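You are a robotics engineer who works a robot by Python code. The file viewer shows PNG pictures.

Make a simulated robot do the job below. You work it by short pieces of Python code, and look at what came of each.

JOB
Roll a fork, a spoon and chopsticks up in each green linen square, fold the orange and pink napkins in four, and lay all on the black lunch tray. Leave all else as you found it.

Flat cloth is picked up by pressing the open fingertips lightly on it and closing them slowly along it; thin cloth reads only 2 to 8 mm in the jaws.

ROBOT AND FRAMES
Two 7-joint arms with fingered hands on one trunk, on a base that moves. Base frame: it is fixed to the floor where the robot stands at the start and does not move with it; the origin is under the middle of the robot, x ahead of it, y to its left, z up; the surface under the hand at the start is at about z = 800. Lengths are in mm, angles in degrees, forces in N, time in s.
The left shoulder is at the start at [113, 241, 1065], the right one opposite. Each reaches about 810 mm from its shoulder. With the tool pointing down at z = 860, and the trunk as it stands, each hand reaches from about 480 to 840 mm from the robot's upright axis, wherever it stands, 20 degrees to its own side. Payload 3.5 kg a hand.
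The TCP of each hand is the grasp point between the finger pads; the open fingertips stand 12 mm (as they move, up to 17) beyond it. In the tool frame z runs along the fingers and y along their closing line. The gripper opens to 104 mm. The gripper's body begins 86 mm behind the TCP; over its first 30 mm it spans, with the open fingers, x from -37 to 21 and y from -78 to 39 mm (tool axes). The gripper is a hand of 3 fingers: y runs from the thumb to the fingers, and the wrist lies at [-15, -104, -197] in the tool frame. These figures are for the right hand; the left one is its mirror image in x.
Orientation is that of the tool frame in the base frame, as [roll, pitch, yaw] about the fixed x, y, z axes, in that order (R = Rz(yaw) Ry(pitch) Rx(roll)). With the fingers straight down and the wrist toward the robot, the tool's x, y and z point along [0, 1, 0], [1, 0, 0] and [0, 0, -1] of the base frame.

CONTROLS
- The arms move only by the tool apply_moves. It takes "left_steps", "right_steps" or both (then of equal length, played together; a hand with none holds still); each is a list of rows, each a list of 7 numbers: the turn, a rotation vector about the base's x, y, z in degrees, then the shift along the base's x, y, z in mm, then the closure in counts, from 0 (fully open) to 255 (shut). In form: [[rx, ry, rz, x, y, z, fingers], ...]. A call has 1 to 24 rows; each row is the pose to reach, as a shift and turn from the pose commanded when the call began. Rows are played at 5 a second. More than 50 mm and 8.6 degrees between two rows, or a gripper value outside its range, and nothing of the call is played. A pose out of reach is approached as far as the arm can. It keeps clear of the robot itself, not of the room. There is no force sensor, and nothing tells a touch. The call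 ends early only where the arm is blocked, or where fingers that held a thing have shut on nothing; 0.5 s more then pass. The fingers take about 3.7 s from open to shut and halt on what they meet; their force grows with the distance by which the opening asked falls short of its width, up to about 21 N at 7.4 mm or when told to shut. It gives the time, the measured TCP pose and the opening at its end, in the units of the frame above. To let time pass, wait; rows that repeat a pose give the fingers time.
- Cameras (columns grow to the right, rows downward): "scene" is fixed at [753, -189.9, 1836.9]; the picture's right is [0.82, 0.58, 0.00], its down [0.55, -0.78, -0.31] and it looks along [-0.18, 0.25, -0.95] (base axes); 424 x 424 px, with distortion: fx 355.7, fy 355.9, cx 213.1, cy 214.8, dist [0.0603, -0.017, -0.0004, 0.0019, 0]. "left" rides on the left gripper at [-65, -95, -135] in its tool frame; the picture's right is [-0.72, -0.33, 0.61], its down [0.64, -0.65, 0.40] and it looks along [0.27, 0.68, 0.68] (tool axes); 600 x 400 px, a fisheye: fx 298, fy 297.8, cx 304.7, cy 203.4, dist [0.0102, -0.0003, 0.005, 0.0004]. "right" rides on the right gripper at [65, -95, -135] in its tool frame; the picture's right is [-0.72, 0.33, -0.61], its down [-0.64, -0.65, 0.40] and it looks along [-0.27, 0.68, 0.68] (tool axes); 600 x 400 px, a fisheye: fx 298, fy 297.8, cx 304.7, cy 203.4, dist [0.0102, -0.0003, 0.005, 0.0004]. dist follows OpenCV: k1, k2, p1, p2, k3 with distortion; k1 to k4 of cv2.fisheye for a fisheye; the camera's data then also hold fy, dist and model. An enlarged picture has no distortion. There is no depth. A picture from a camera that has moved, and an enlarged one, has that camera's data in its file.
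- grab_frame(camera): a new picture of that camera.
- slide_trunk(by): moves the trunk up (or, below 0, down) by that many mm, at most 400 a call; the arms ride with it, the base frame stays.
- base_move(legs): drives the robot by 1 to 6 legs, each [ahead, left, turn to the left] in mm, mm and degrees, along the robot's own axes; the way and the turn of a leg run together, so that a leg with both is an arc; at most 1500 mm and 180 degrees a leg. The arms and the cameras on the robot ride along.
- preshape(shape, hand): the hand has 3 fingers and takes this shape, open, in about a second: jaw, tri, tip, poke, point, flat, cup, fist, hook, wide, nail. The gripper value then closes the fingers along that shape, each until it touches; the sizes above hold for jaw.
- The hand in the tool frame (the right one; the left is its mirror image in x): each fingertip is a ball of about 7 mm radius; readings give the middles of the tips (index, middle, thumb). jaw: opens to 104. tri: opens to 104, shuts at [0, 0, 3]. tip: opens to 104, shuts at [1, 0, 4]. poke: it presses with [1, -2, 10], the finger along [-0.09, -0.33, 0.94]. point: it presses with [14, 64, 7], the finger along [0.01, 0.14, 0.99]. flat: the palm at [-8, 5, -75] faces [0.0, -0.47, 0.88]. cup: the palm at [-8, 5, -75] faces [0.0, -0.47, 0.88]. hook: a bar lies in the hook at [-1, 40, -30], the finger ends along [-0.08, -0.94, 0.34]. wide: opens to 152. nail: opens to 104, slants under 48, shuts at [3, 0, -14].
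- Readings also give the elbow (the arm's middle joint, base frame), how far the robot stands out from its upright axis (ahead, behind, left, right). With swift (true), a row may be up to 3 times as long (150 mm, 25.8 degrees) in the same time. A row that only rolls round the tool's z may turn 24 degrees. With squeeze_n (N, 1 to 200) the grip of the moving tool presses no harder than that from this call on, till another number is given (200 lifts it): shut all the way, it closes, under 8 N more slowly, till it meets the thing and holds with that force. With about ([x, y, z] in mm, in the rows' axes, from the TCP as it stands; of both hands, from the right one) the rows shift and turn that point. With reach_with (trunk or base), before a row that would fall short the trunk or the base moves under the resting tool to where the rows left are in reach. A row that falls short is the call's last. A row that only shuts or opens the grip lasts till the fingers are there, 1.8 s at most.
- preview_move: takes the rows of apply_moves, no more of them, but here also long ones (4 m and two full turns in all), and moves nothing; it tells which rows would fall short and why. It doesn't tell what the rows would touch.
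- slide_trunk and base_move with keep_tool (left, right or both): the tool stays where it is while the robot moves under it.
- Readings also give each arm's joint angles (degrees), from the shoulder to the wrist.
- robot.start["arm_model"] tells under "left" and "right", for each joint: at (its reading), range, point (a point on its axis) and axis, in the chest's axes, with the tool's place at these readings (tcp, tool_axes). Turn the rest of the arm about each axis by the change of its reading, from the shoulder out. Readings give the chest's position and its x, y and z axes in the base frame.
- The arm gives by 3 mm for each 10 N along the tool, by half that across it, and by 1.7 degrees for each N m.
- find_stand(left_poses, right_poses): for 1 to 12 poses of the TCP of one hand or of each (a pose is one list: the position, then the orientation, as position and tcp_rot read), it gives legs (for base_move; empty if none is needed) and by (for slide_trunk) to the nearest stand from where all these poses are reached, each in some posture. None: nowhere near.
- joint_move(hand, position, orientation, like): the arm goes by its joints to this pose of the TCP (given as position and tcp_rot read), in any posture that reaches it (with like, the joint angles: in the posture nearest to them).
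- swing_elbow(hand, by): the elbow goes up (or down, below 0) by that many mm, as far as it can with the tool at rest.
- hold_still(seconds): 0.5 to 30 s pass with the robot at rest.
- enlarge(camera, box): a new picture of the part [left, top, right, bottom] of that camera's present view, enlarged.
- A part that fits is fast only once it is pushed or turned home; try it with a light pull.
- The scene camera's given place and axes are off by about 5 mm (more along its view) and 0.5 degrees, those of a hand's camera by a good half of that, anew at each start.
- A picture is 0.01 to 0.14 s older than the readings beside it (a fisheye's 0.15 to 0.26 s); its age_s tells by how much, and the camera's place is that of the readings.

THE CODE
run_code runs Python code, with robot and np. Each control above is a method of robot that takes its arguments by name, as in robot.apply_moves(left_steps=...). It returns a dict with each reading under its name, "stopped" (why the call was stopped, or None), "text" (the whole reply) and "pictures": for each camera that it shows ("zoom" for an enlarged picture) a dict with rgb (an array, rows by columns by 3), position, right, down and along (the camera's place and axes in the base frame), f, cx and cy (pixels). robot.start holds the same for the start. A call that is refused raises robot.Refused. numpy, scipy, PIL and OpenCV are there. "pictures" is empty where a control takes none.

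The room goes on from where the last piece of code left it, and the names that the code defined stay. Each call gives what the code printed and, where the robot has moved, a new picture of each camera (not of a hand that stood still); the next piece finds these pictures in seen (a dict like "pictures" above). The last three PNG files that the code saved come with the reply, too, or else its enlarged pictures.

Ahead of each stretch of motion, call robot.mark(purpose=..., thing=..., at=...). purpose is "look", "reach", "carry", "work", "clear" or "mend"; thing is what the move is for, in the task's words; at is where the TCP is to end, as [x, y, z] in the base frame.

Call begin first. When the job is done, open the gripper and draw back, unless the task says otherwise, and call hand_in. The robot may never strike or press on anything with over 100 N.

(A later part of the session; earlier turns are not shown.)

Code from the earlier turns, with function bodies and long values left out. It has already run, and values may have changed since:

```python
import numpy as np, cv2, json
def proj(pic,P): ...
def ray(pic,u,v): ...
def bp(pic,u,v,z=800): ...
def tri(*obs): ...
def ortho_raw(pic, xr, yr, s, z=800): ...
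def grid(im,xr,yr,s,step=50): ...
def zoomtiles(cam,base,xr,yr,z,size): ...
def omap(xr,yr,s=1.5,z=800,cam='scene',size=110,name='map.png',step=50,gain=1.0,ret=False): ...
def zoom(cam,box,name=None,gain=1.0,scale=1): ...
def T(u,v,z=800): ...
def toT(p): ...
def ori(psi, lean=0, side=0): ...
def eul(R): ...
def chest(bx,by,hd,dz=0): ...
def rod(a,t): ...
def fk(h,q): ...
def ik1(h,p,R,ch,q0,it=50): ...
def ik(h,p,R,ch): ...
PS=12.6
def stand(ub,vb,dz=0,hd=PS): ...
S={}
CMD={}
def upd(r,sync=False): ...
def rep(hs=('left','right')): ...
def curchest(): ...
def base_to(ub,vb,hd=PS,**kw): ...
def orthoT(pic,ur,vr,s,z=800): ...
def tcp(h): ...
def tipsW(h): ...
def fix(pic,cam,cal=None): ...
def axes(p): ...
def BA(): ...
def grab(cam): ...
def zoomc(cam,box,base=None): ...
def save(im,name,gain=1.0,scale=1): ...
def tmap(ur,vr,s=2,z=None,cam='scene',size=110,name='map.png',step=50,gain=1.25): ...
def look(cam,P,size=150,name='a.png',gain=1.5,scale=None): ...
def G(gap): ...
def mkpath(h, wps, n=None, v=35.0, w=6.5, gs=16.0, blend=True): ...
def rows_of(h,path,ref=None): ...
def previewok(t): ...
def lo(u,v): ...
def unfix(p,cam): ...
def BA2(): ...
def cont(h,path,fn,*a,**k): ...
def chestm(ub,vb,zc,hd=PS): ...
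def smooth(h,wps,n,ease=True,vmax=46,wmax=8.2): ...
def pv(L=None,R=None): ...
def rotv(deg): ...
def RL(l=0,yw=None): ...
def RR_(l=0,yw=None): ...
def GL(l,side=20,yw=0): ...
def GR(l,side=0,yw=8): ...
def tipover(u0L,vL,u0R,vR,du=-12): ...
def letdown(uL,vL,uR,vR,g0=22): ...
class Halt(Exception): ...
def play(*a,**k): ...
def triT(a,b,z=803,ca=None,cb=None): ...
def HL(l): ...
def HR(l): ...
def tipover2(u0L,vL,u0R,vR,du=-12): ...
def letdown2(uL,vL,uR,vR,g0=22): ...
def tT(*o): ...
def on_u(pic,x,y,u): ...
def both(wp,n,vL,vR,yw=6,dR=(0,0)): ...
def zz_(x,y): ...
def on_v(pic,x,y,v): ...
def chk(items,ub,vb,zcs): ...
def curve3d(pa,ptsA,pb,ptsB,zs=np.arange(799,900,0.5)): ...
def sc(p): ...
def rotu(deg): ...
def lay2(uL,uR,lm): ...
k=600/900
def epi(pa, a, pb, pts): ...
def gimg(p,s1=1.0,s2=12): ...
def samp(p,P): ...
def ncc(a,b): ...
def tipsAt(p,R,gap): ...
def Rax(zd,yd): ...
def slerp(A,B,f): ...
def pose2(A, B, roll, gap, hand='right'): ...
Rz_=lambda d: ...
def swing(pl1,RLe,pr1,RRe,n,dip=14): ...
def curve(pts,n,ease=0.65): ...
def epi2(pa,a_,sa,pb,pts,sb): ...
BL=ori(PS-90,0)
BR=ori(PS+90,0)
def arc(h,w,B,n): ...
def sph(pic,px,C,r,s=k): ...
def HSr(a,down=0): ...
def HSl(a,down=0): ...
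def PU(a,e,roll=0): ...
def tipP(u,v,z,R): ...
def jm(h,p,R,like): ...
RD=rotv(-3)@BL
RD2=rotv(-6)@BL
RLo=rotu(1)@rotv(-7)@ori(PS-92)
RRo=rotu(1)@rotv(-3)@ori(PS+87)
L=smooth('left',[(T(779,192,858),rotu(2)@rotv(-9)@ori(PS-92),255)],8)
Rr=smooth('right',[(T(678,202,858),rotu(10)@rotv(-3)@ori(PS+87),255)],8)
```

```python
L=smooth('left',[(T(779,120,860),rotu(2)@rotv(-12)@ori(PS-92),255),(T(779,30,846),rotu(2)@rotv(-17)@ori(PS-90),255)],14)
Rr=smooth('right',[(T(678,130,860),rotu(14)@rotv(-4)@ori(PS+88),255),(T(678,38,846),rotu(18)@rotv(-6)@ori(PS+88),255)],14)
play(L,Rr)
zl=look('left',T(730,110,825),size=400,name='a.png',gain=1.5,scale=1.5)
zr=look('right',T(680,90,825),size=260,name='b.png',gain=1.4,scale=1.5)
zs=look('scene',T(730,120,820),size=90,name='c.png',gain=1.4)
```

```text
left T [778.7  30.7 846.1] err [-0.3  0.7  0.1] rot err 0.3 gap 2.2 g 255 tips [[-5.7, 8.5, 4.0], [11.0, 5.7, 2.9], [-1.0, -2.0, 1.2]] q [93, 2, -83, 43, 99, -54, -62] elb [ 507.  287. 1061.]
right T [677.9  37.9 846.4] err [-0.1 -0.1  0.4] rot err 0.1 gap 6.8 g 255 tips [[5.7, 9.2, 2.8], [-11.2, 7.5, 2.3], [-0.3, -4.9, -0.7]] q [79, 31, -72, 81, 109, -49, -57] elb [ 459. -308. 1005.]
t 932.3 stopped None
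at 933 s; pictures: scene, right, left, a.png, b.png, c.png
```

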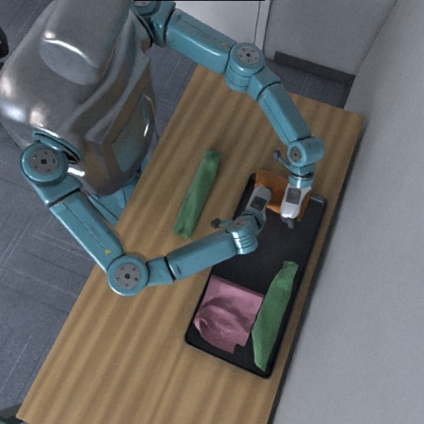

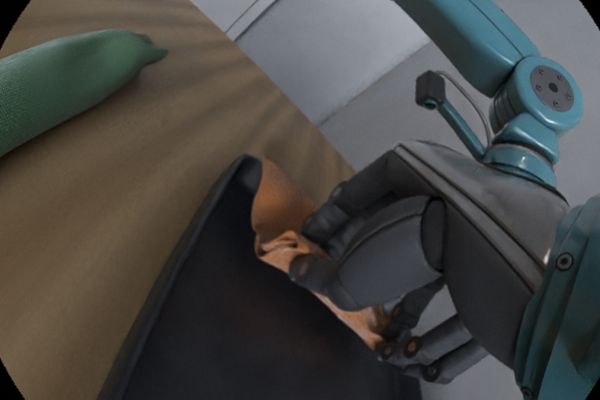

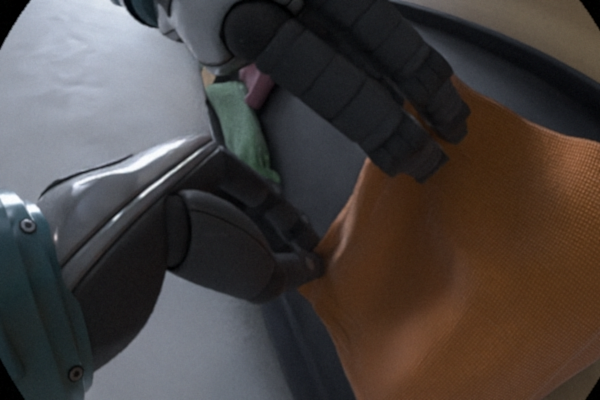

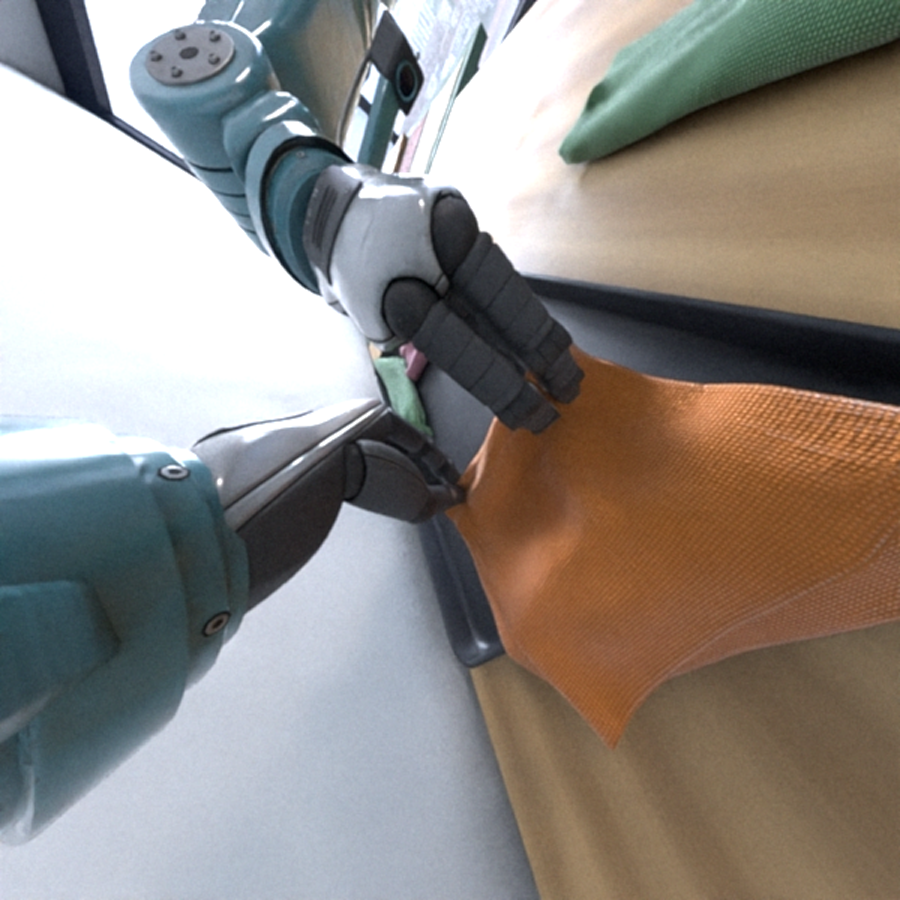

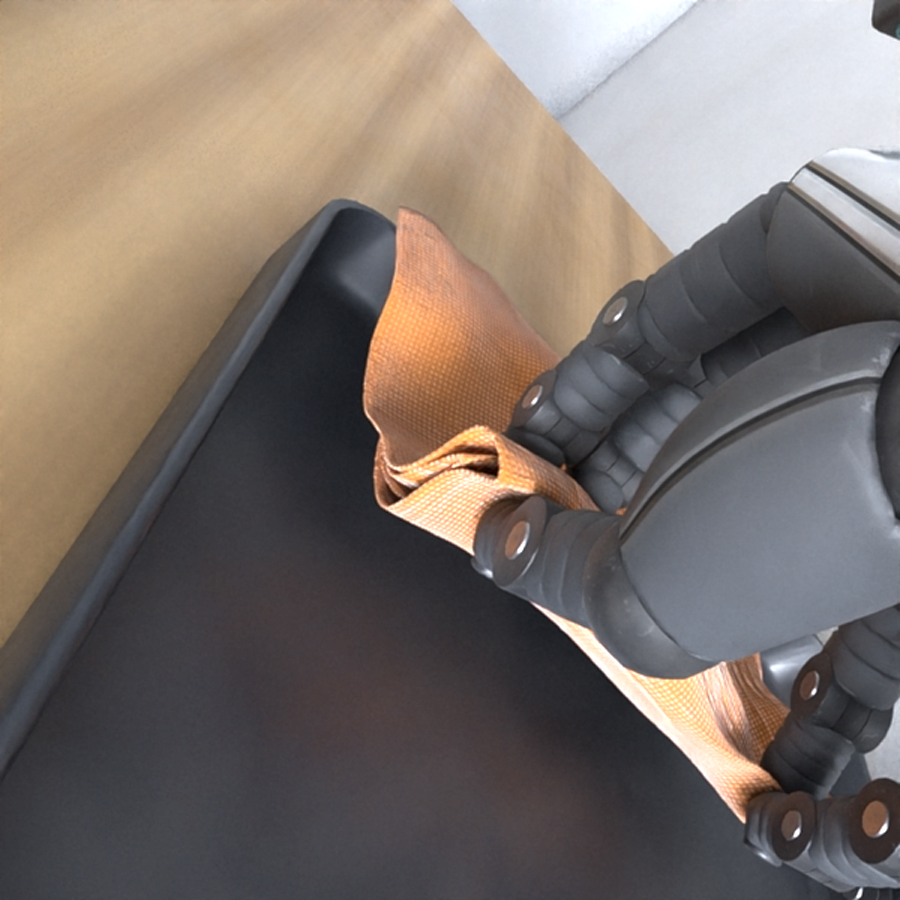

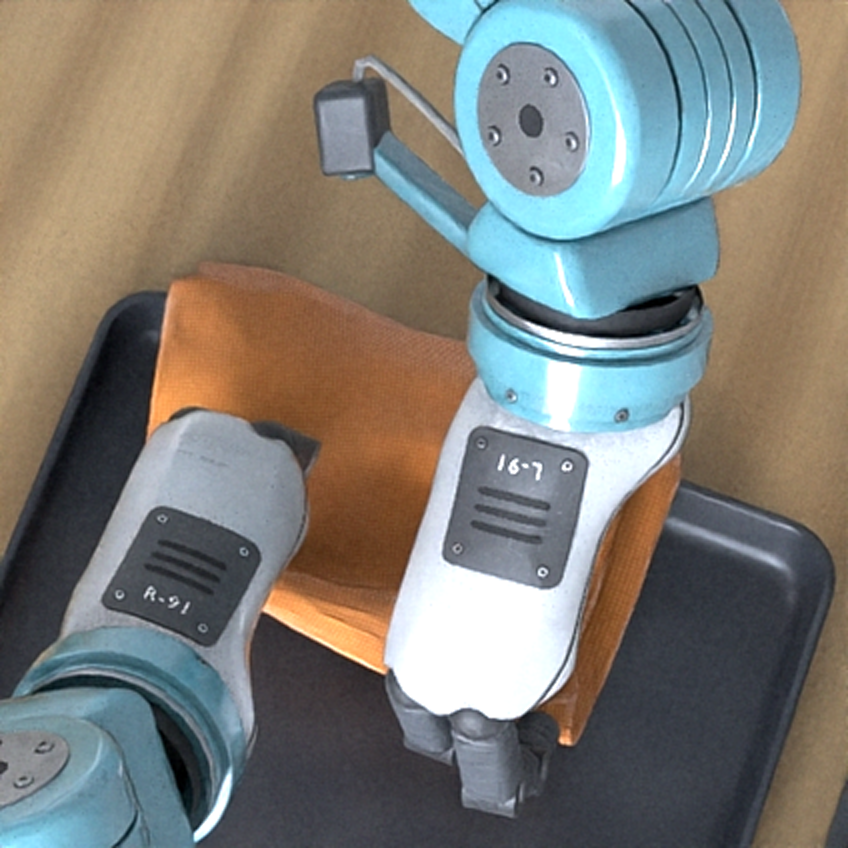

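```python
RLe=rotu(0)@rotv(-23)@ori(PS-88); RRe=rotu(14)@rotv(-8)@ori(PS+90)
L=smooth('left',[(T(779,-20,836),rotu(1)@rotv(-21)@ori(PS-89),255),(T(779,-54,823),RLe,255)],10)
Rr=smooth('right',[(T(678,-13,836),rotu(17)@rotv(-7)@ori(PS+89),255),(T(678,-48,824),RRe,255)],10)
play(L,Rr)
zl=look('left',T(730,50,815),size=400,name='a.png',gain=1.5,scale=1.5)
zs=look('scene',T(730,50,815),size=90,name='c.png',gain=1.4)
```

```text
left T [778.7 -53.9 822.8] err [-0.3  0.1 -0.2] rot err 0.3 gap 2.2 g 255 tips [[-5.7, 8.5, 4.0], [11.0, 5.7, 2.9], [-1.0, -2.0, 1.2]] q [90, -11, -84, 33, 93, -43, -60] elb [ 492.  221. 1045.]
right T [678.4 -47.8 824.3] err [0.4 0.2 0.3] rot err 0.3 gap 6.8 g 255 tips [[5.7, 9.2, 2.8], [-11.2, 7.5, 2.3], [-0.3, -4.9, -0.7]] q [76, 40, -71, 82, 111, -54, -67] elb [ 431. -349. 1005.]
t 935.8 stopped None
at 936 s; pictures: scene, right, left, a.png, c.png
```

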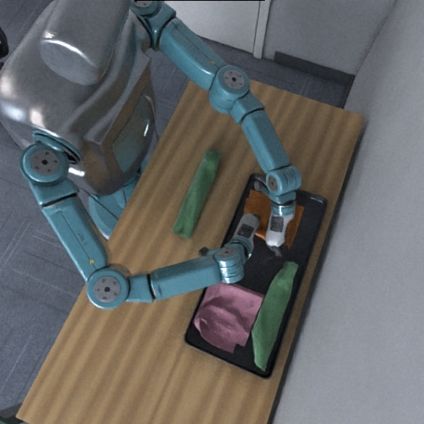

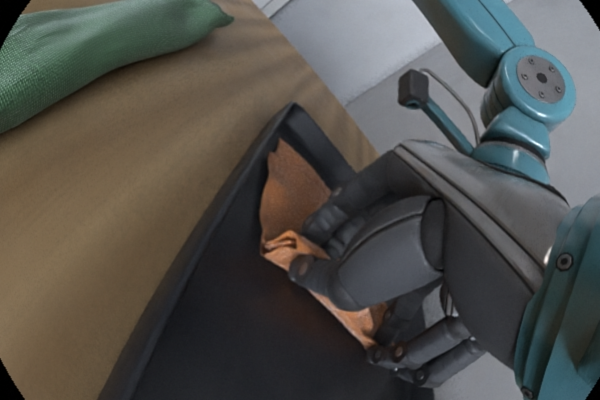

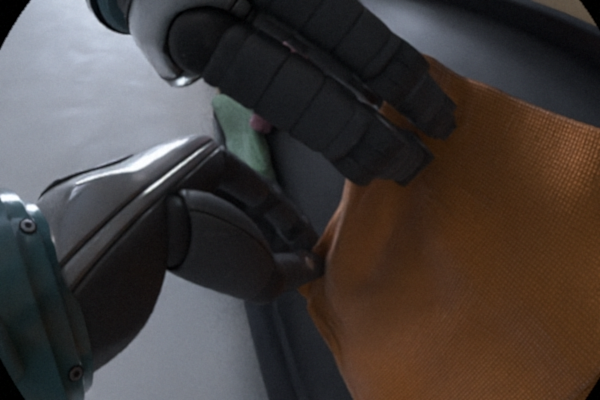

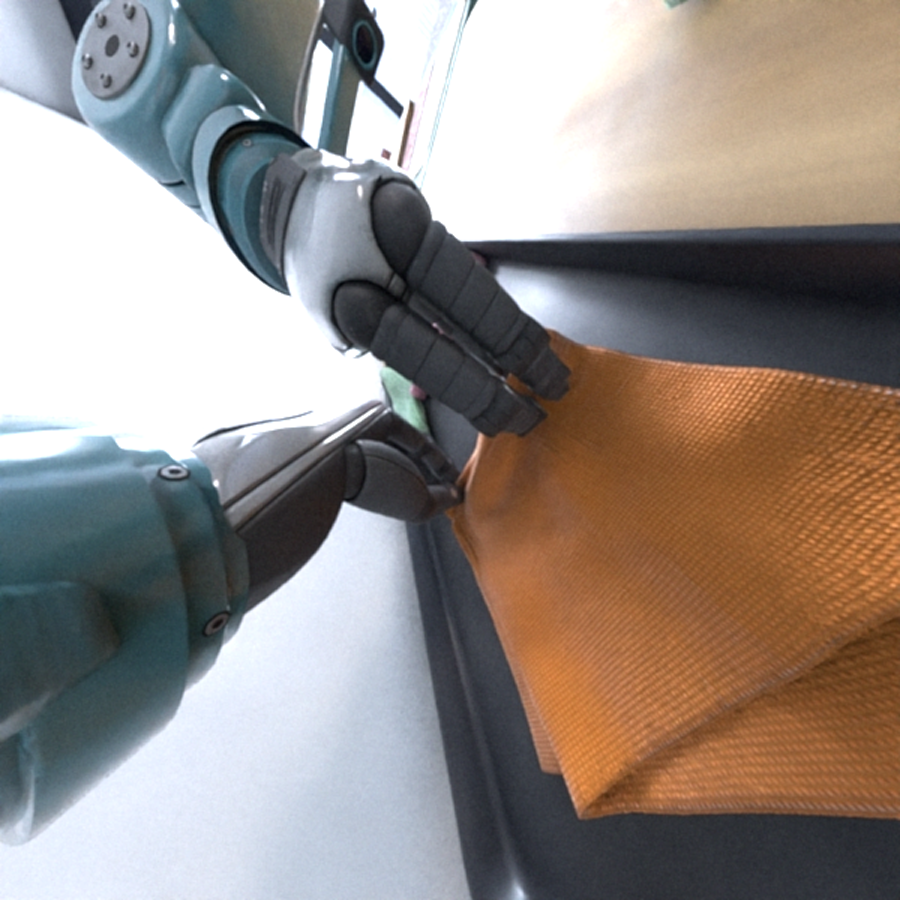

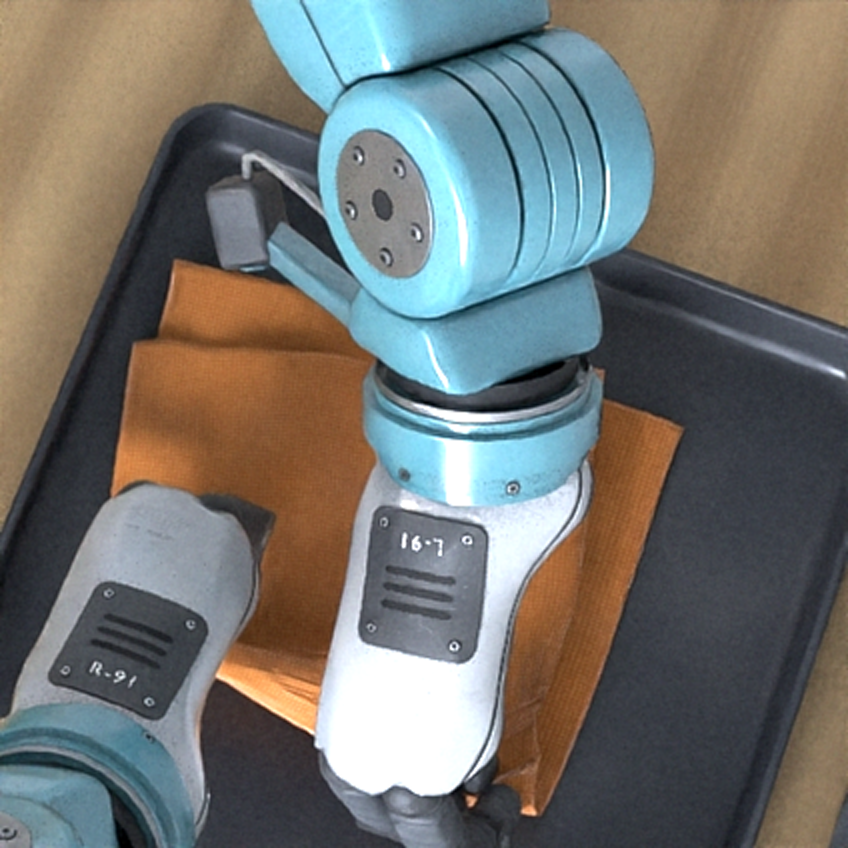

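```python
robot.mark(purpose='clear',thing='orange napkin',at=[float(x) for x in T(755,0,880)])
L=mkpath('left',[(T(779,-59,825),RLe,G(26),4),(T(779,-66,842),RLe,G(34),2),(T(776,-62,868),RLe,G(44),2)])
Rr=mkpath('right',[(T(678,-53,827),RRe,G(26),4),(T(678,-60,844),RRe,G(34),2),(T(674,-66,870),RRe,G(44),2)])
L=cont('left',L,smooth,[(T(765,10,880),rotv(-14)@ori(PS-86),G(70))],7)
Rr=cont('right',Rr,smooth,[(T(600,-125,900),rotu(3)@ori(PS+55),G(56))],7)
while len(L)<len(Rr): L.append(L[-1])
while len(Rr)<len(L): Rr.append(Rr[-1])
play(L,Rr)
zl=look('left',T(730,20,810),size=400,name='a.png',gain=1.5,scale=1.5)
tmap((600,890),(-130,150),s=3,z=810,size=80,name='map.png',step=25,gain=1.4)
tmap((600,890),(-130,150),s=3,z=810,cam='right',size=200,name='b.png',step=25,gain=1.4)
```

```text
left T [765.    9.8 879.9] err [-0.  -0.2 -0.1] rot err 0.2 gap 68.8 g 83 tips [[-6.2, 42.0, 3.9], [11.4, 41.9, 3.9], [0.3, -41.4, 3.1]] q [96, 4, -83, 50, 98, -54, -51] elb [ 510.  295. 1075.]
right T [ 600.9 -125.1  900. ] err [ 0.9 -0.1  0. ] rot err 0.3 gap 55.1 g 118 tips [[7.1, 34.6, 4.0], [-10.4, 35.3, 3.7], [-0.4, -37.0, 4.1]] q [90, 63, -78, 117, 88, -54, -3] elb [ 362. -433. 1078.]
t 939.2 stopped None
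at 939 s; pictures: scene, right, left, a.png, map.png, b.png
```

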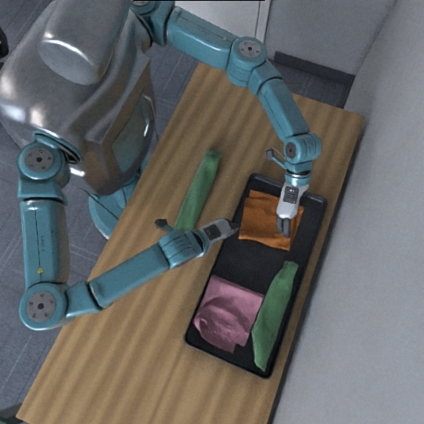

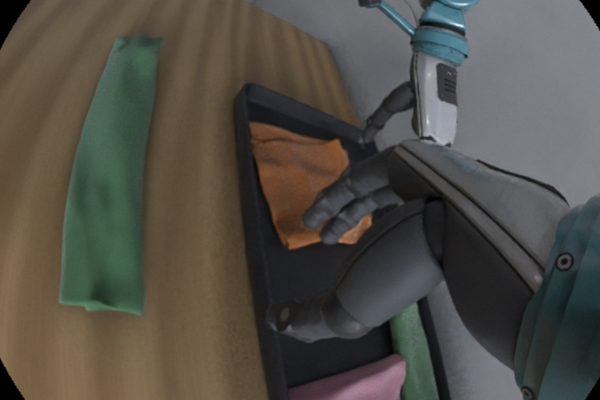

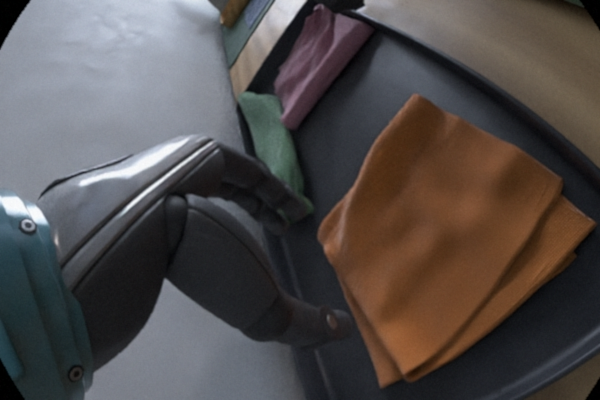

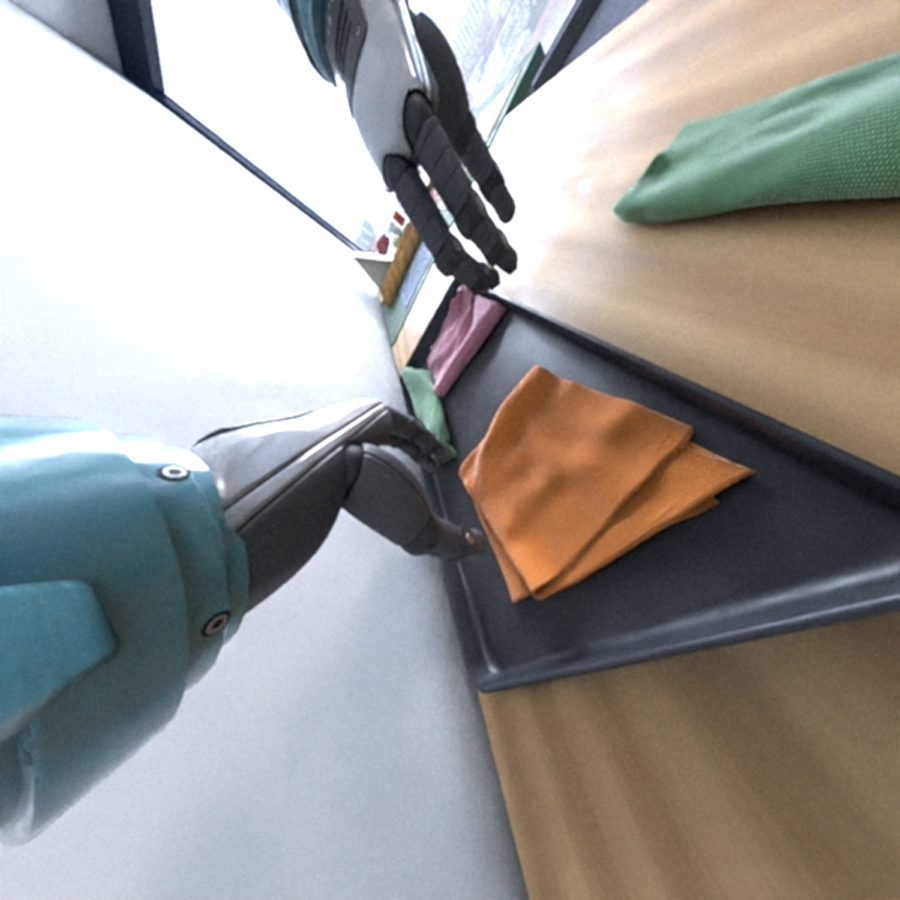

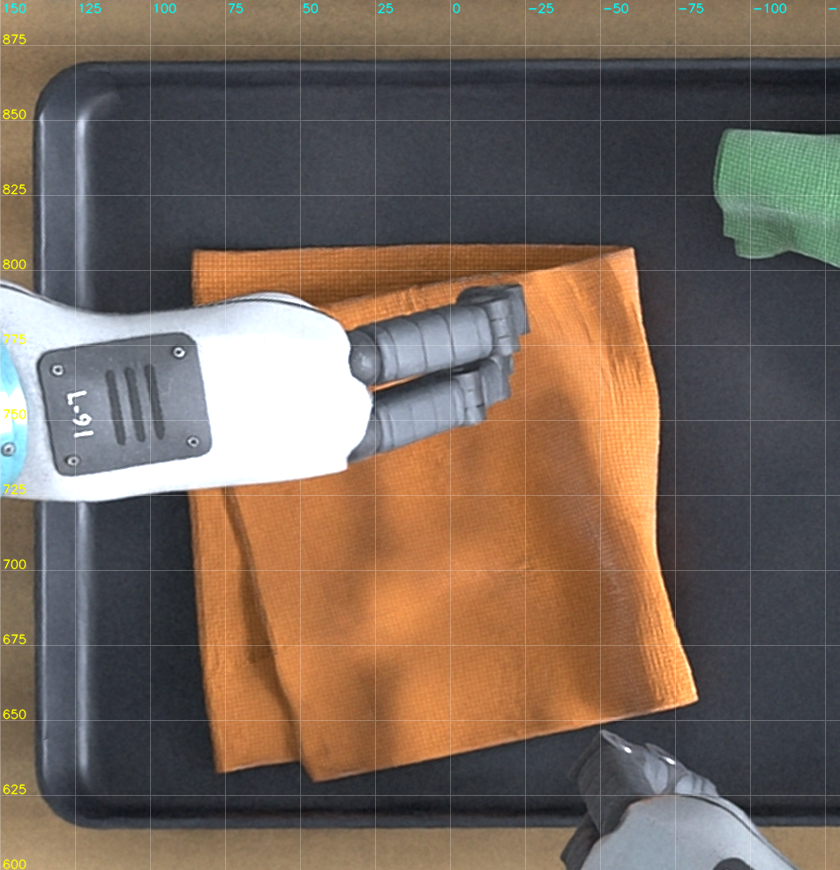

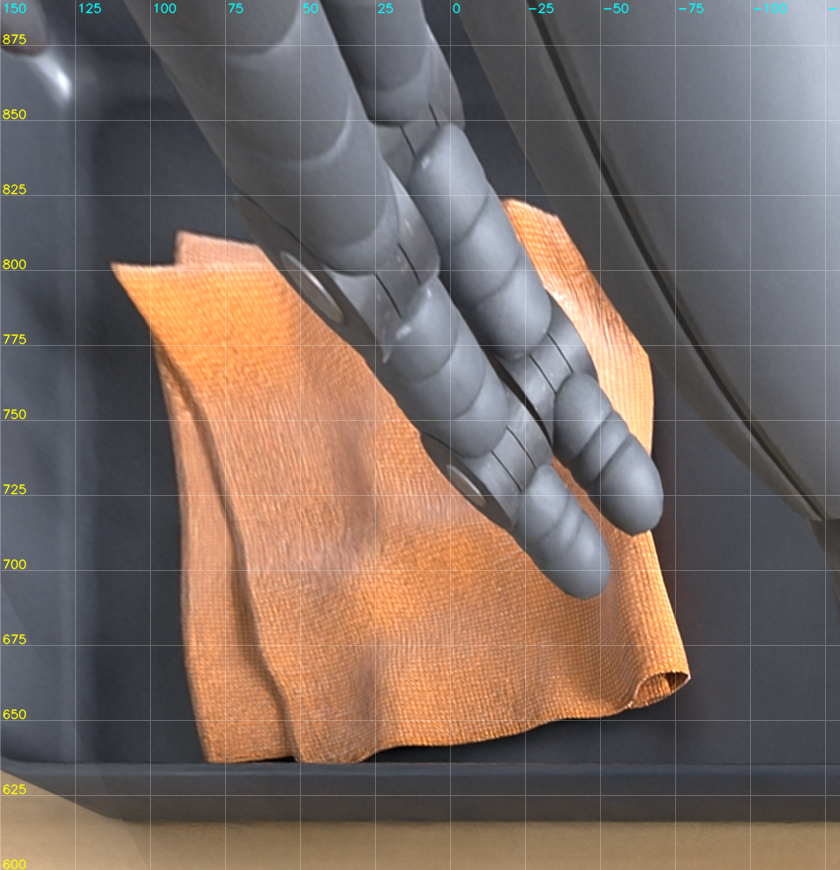

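```python
robot.mark(purpose='carry',thing='orange napkin: slide to the back of the tray',at=[float(x) for x in T(810,28,815)])
RD=rotu(-1.5)@rotv(-15)@ori(PS-88); RD2=rotu(-1.5)@rotv(-21)@ori(PS-86)
L=smooth('left',[(T(757,13,845),RD,G(68)),(T(756,13,814.5),RD,G(68))],7)
L=cont('left',L,smooth,[(T(810,28,814.5),RD2,G(68))],9)
L=cont('left',L,smooth,[(T(808,28,840),RD2,G(66)),(T(750,70,900),rotv(-10)@ori(PS-65),G(60))],8)
pv(L)
play(L,None)
tmap((600,890),(-130,150),s=3,z=810,size=80,name='map.png',step=25,gain=1.4)
tmap((410,560),(-170,200),s=3,z=812,size=80,name='b.png',step=25,gain=1.3)
```

```text
every row is in reach
left T [750.   70.8 899.9] err [ 0.   0.8 -0.1] rot err 0.4 gap 59.8 g 108 tips [[-5.9, 36.7, 4.0], [11.4, 36.7, 4.1], [-0.8, -38.4, 2.8]] q [101, 20, -91, 75, 88, -46, -13] elb [ 502.  383. 1098.]
t 944.5 stopped None
at 944 s; pictures: scene, left, map.png, b.png
```

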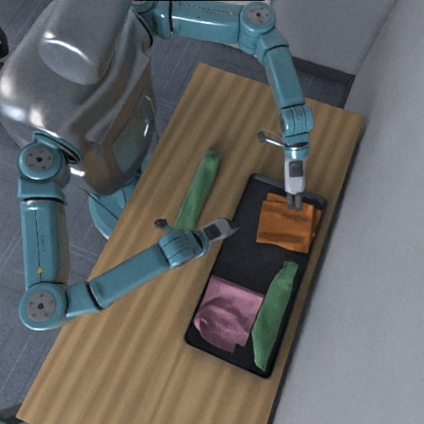

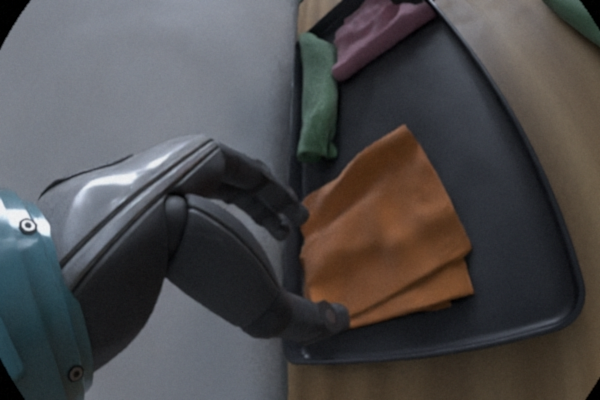

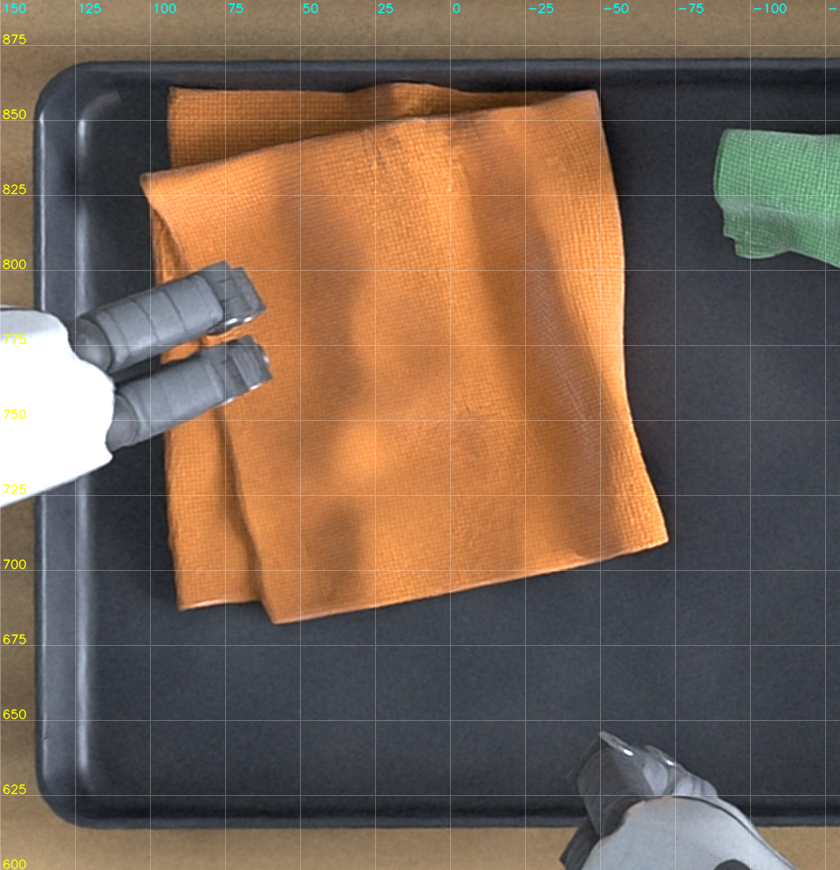

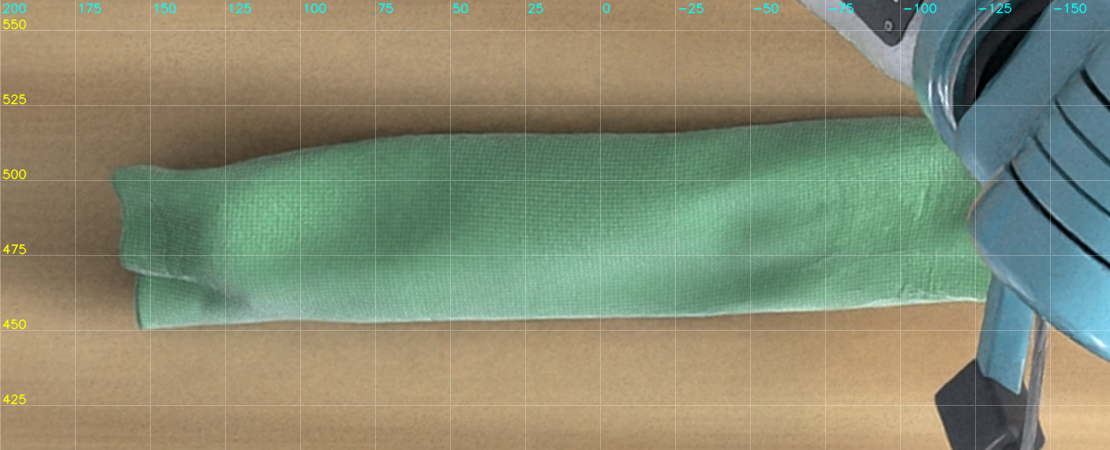

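```python
robot.mark(purpose='reach',thing='first green roll',at=[float(x) for x in T(478,138,811)])
b=toT(S['robot x, y, heading'][:2]); du,dv=15-b[0],-10-b[1]; print(du,dv)
L=smooth('left',[(T(490-du,140-dv,890),RL(-1.5,8),G(64))],12)
Rr=smooth('right',[(T(500-du,-120-dv,890),RR_(-1.5,8),G(72))],len(L))
play(L,Rr)
base_to(15,-10); rep()
zl=look('left',T(480,120,812),size=170,name='a.png',gain=1.5,scale=1.5)
zr=look('right',T(490,-100,812),size=170,name='b.png',gain=1.5,scale=1.5)
```

```text
-94.43561145358582 -75.09506084012669
left T [584.4 214.3 890.3] err [-0.  -0.8  0.3] rot err 0.4 gap 64.4 g 98 tips [[-5.9, 38.8, 4.2], [11.1, 38.8, 4.1], [0.1, -40.3, 3.2]] q [102, 50, -95, 135, 48, -79, 82] elb [ 424.  518. 1104.]
right T [594.4 -45.1 890.3] err [-0.1 -0.2  0.3] rot err 0.3 gap 71.3 g 78 tips [[7.4, 41.7, 4.6], [-11.2, 43.1, 4.0], [-0.8, -43.1, 2.6]] q [90, 40, -81, 130, 45, -89, 78] elb [ 447. -351. 1057.]
t 948.1 stopped None
base [ 15.6 -11.6] 12.5 stopped None
left T [488.3 141.4 890.8] err [0. 0. 0.] rot err 0.0 gap 64.4 g 98 tips [[-5.9, 38.8, 4.2], [11.1, 38.8, 4.1], [0.1, -40.3, 3.2]] q [102, 50, -95, 135, 48, -79, 82] elb [ 327.  443. 1104.]
right T [ 500.2 -118.1  890.6] err [0. 0. 0.] rot err 0.0 gap 71.3 g 78 tips [[7.4, 41.7, 4.6], [-11.2, 43.1, 4.0], [-0.8, -43.1, 2.6]] q [90, 40, -81, 130, 45, -89, 78] elb [ 356. -425. 1058.]
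t 949.6 stopped None
at 950 s; pictures: scene, right, left, a.png, b.png
```

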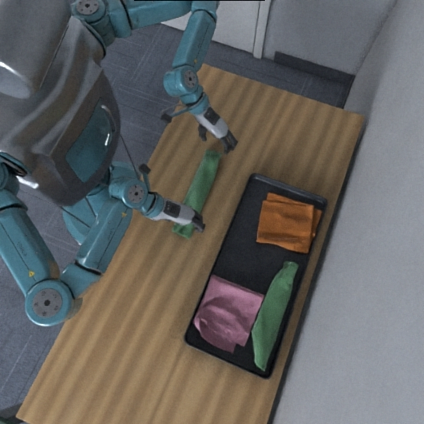

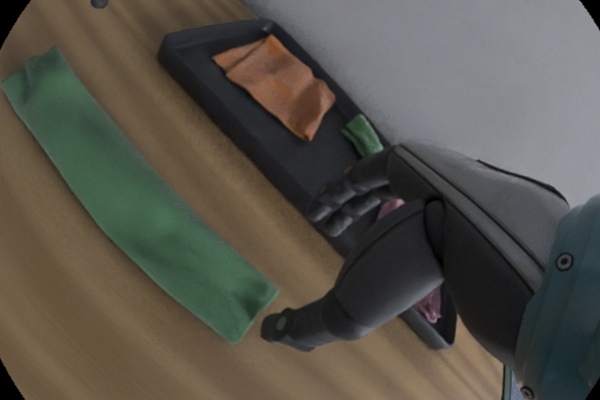

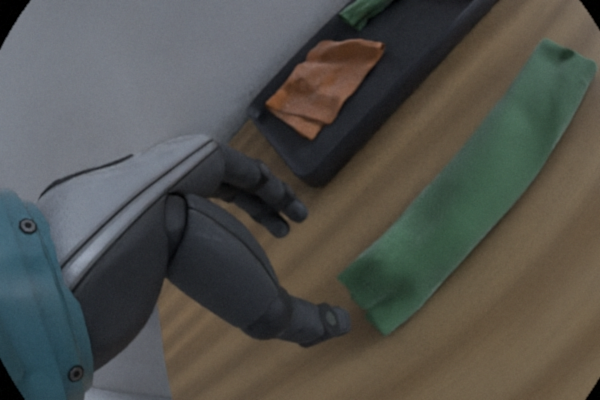

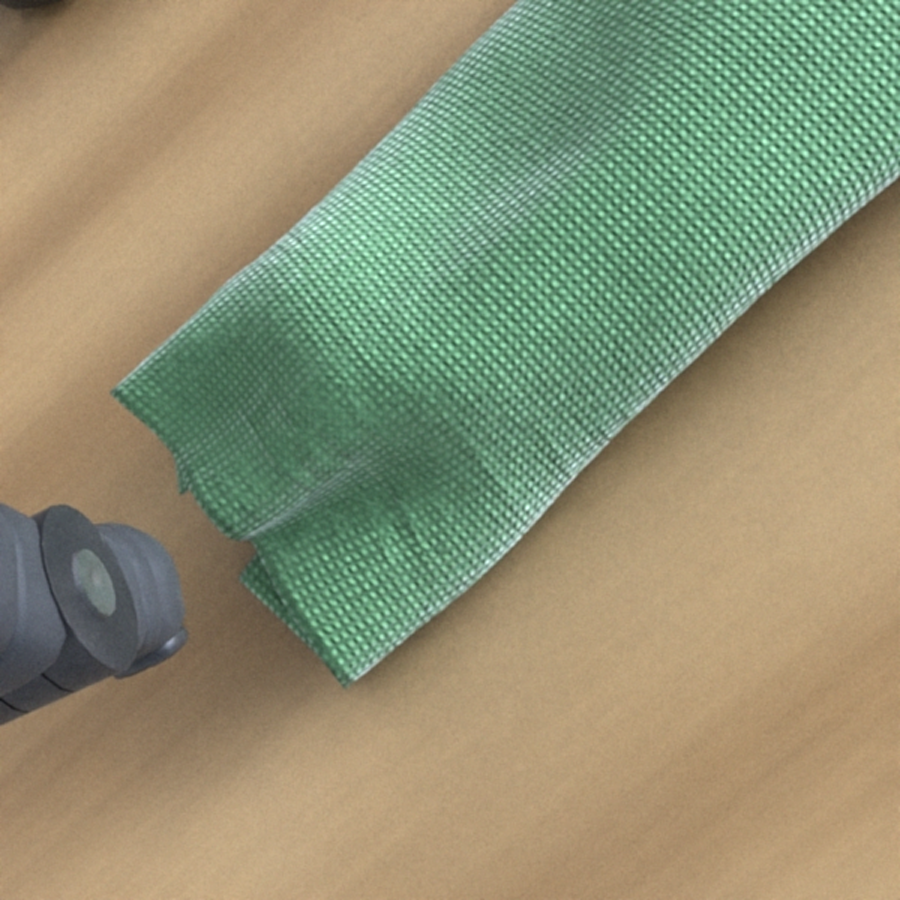

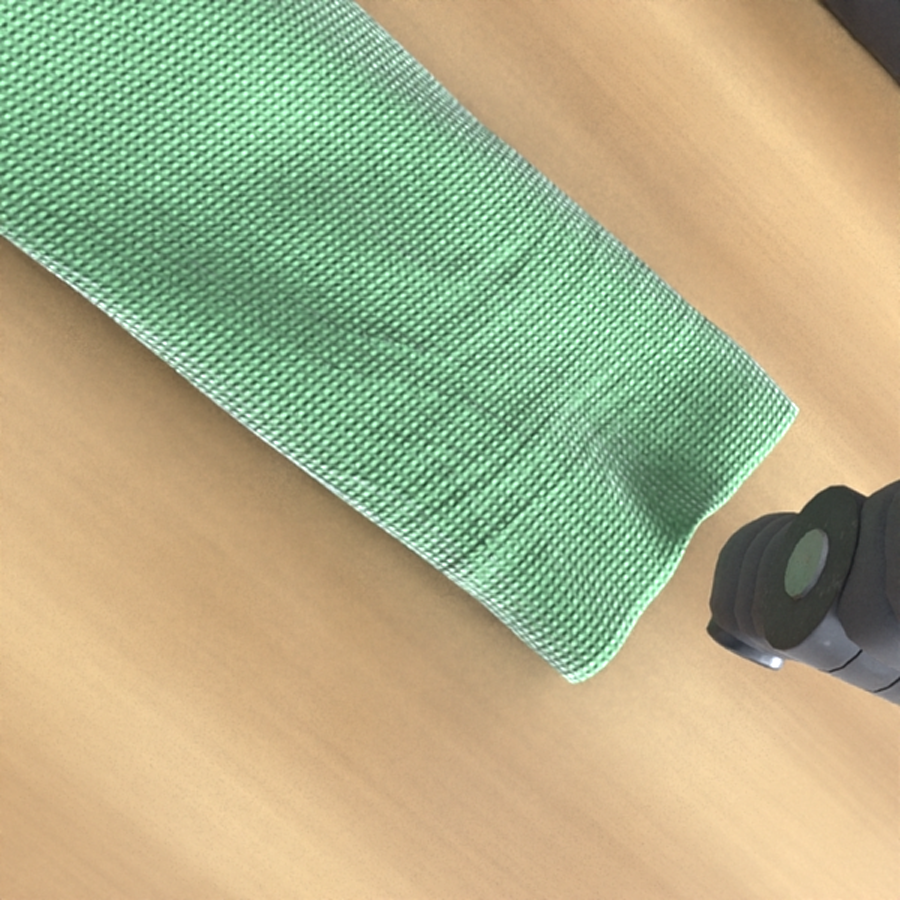

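```python
print([np.round(toT(bp(zl,p[0]*k,p[1]*k,z))) for p,z in [((112,392),815),((347,686),808)]],[np.round(toT(bp(zr,p[0]*k,p[1]*k,z))) for p,z in [((797,408),815),((575,682),810)]])
RLg=RL(-1.5,6); RRg=RR_(-1.5,6)
L=smooth('left',[(T(479,139,850),RLg,G(63)),(T(478,139,811),RLg,G(63))],8)
Rr=smooth('right',[(T(491,-114,850),RRg,G(72)),(T(490,-113,811),RRg,G(72))],8)
L=cont('left',L,mkpath,[(T(478,139,809.5),RLg,255,13),(None,None,255,2)])
Rr=cont('right',Rr,mkpath,[(T(490,-113,809.5),RRg,255,13),(None,None,255,2)])
play(L,Rr,squeeze_n=20)
robot.mark(purpose='carry',thing='first green roll',at=[float(x) for x in T(658,86,823)])
L=smooth('left',[(T(500,136,895),RLg,255)],9); Rr=smooth('right',[(T(506,-114,895),RRg,255)],9)
play(L,Rr)
zr=look('right',T(503,-50,865),size=330,name='b.png',gain=1.4,scale=1.5)
zl=look('left',T(500,70,865),size=330,name='a.png',gain=1.4,scale=1.5)
```

```text
[array([515., 160., 815.]), array([449., 156., 808.])] [array([ 522., -145.,  815.]), array([ 460., -138.,  810.])]
left T [477.9 139.1 811.1] err [-0.1  0.1  1.6] rot err 0.3 gap 7.2 g 255 tips [[-5.8, 10.0, 3.3], [10.6, 5.5, 1.0], [-1.0, -3.6, 0.0]] q [92, 48, -102, 133, 32, -77, 89] elb [ 328.  436. 1060.]
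right T [ 489.5 -112.6  810.6] err [-0.5  0.4  1.1] rot err 0.3 gap 9.7 g 255 tips [[5.7, 9.8, 2.8], [-10.9, 10.9, 2.7], [1.4, -4.5, 1.2]] q [81, 39, -89, 127, 31, -85, 84] elb [ 348. -417. 1015.]
t 958.4 stopped None
left T [500.3 137.4 894.9] err [ 0.3  1.4 -0.1] rot err 0.2 gap 4.0 g 255 tips [[-7.1, 10.1, 4.2], [11.0, 5.4, 2.2], [-0.9, -3.8, 1.6]] q [103, 48, -94, 132, 49, -80, 82] elb [ 333.  436. 1106.]
right T [ 505.8 -113.6  895.1] err [-0.2  0.4  0.1] rot err 0.2 gap 9.4 g 255 tips [[3.0, 9.8, 2.6], [-10.8, 9.3, 2.4], [1.4, -4.5, 1.2]] q [90, 38, -80, 128, 45, -91, 79] elb [ 362. -416. 1057.]
t 961.5 stopped None
at 965 s; pictures: scene, right, left, b.png, a.png
```

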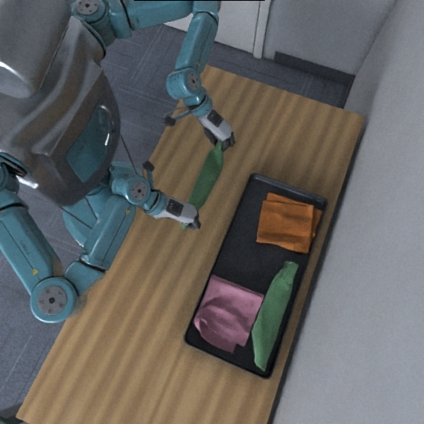

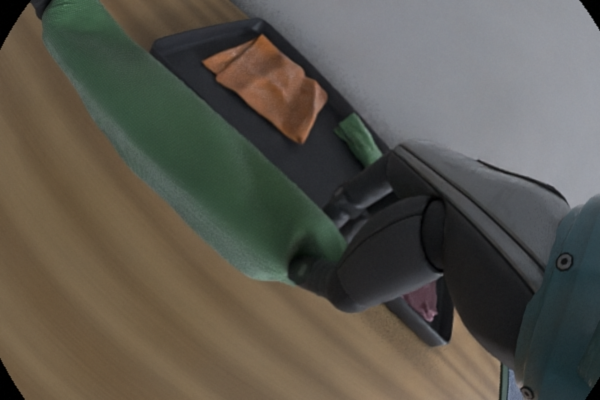

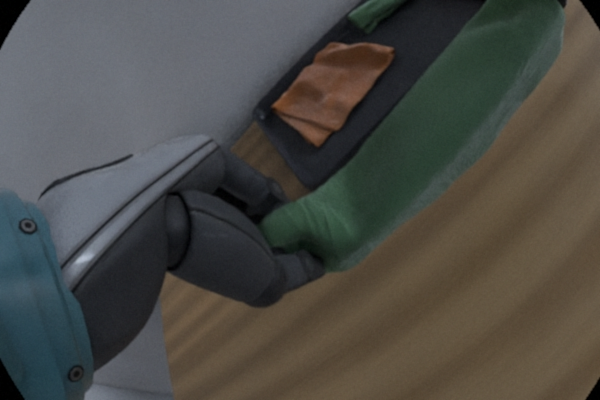

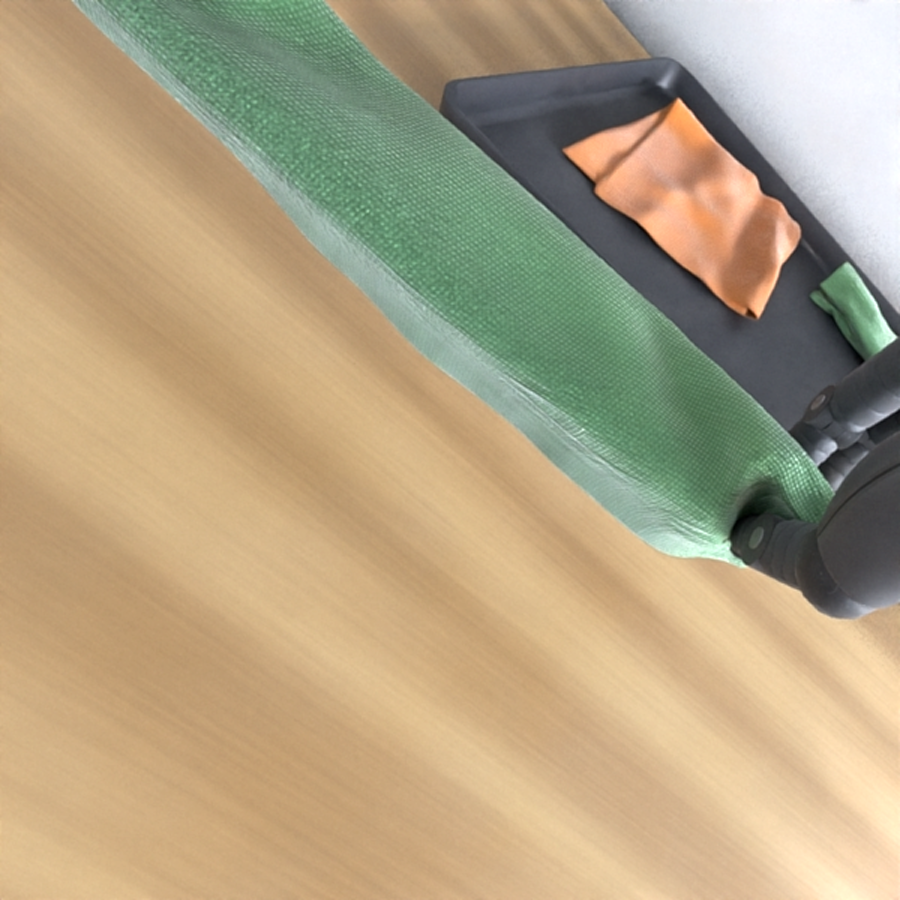

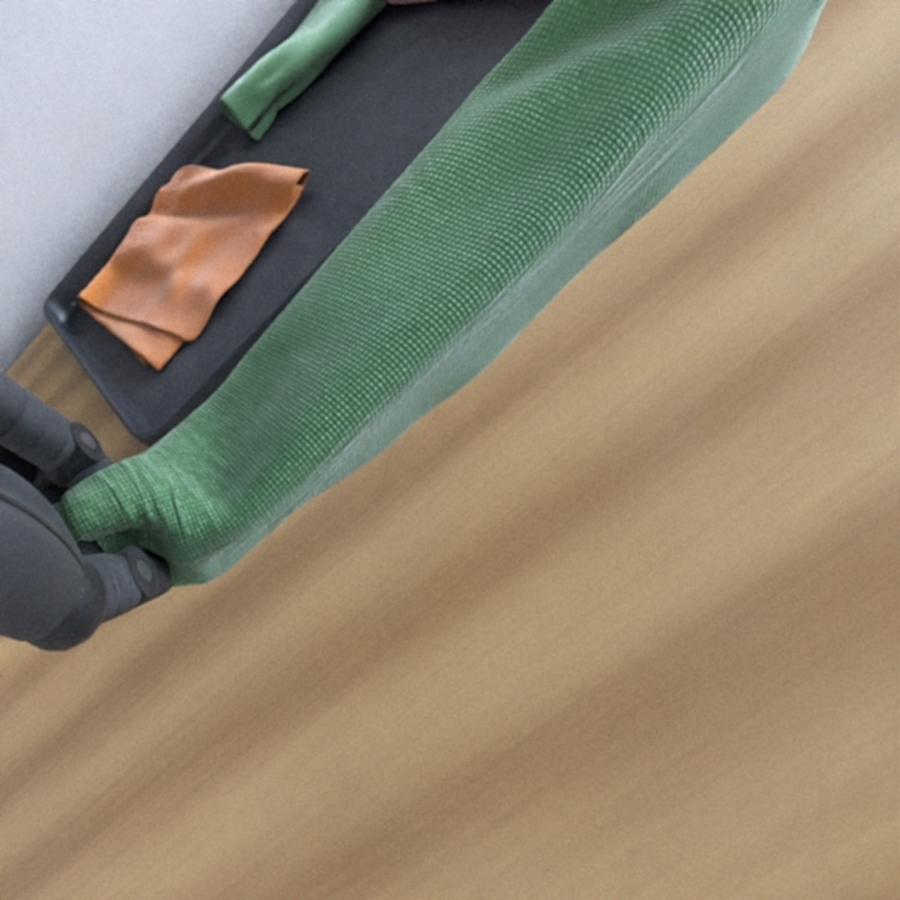

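```python
polyr=[(75,0),(180,103),(240,160),(300,230),(420,355),(530,440),(660,552),(735,562)]
for a in [(310,497),(400,435),(465,388),(570,282),(640,220),(780,88)]: print(a,epi2(zl,a,k,zr,polyr,k))
print(tT((zl,465*k,388*k),(zr,300*k,230*k)),tT((zl,640*k,220*k),(zr,420*k,355*k)),tT((zl,780*k,88*k),(zr,660*k,552*k)))
tmap((430,570),(-170,200),s=3,z=880,size=80,name='map.png',step=25)
```

```text
(310, 497) (array([503.2,  82.2, 847.2]), 0.0, array([260., 183.]))
(400, 435) (array([506.7,  39.9, 830.2]), 0.0, array([370., 303.]))
(465, 388) (array([501.7,  12.8, 833.8]), 0.6, array([420., 355.]))
(570, 282) (array([474.3,  -5.3, 885.3]), 0.1, array([420., 355.]))
(640, 220) (array([463.9, -11.9, 903.7]), 0.5, array([420., 355.]))
(780, 88) (array([450.4, -20.6, 928.2]), 0.6, array([420., 355.]))
(array([471.8,  33.3, 891.2]), [2.9, 2.9]) (array([463.9, -11.9, 903.7]), [0.5, 0.5]) (array([ 496.5, -103.2,  851. ]), [1.3, 1.3])
at 968 s; pictures: map.png
```

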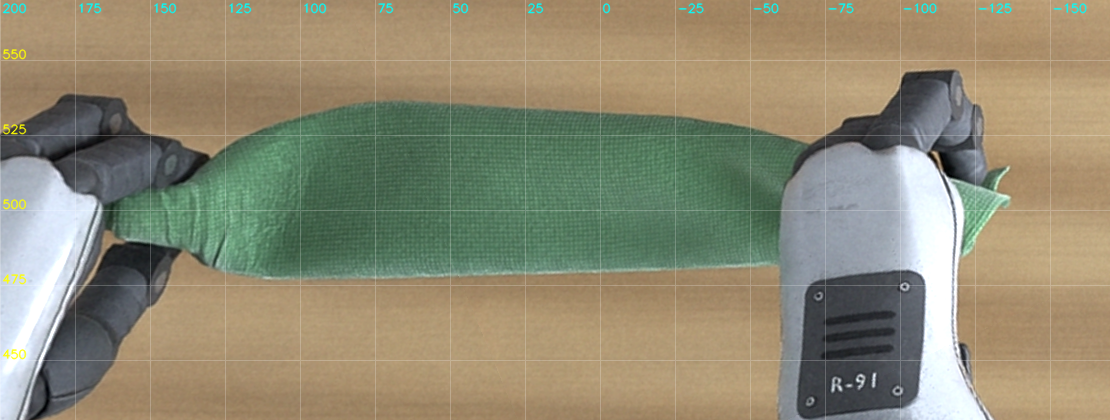

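```python
wp=[(560,118,912,-1.5),(640,92,908,-1.5),(678,84,878,-1.5),(679,84,853,-1.5)]
L=smooth('left',[(T(u-1,v,z),RL(l,6),255) for u,v,z,l in wp],16)
Rr=smooth('right',[(T(u+2,v-250,z),RR_(l,6),255) for u,v,z,l in wp],16)
wp=[(664,838),(649,827),(650,822)]
L=cont('left',L,smooth,[(T(u-1,84,z),RLg,255) for u,z in wp],8)
Rr=cont('right',Rr,smooth,[(T(u+2,-166,z),RRg,255) for u,z in wp],8)
print(len(L),len(Rr))
play(L,Rr)
zr=look('right',T(655,-100,815),size=330,name='b.png',gain=1.5,scale=1.5)
zl=look('left',T(655,20,815),size=330,name='a.png',gain=1.5,scale=1.5)
tmap((590,740),(-230,150),s=3,z=818,size=80,name='map.png',step=25)
```

```text
24 24
left T [649.2  85.3 822. ] err [0.2 1.3 0. ] rot err 0.2 gap 4.0 g 255 tips [[-7.1, 10.1, 4.2], [11.0, 5.4, 2.2], [-0.9, -3.8, 1.6]] q [95, 27, -96, 89, 47, -62, 69] elb [ 390.  341. 1067.]
right T [ 651.8 -166.   821.4] err [-0.2  0.  -0.6] rot err 0.2 gap 9.4 g 255 tips [[3.0, 9.8, 2.6], [-10.8, 9.3, 2.4], [1.4, -4.5, 1.2]] q [85, 36, -82, 92, 44, -64, 57] elb [ 362. -405. 1032.]
t 973.4 stopped None
at 973 s; pictures: scene, right, left, b.png, a.png, map.png
```

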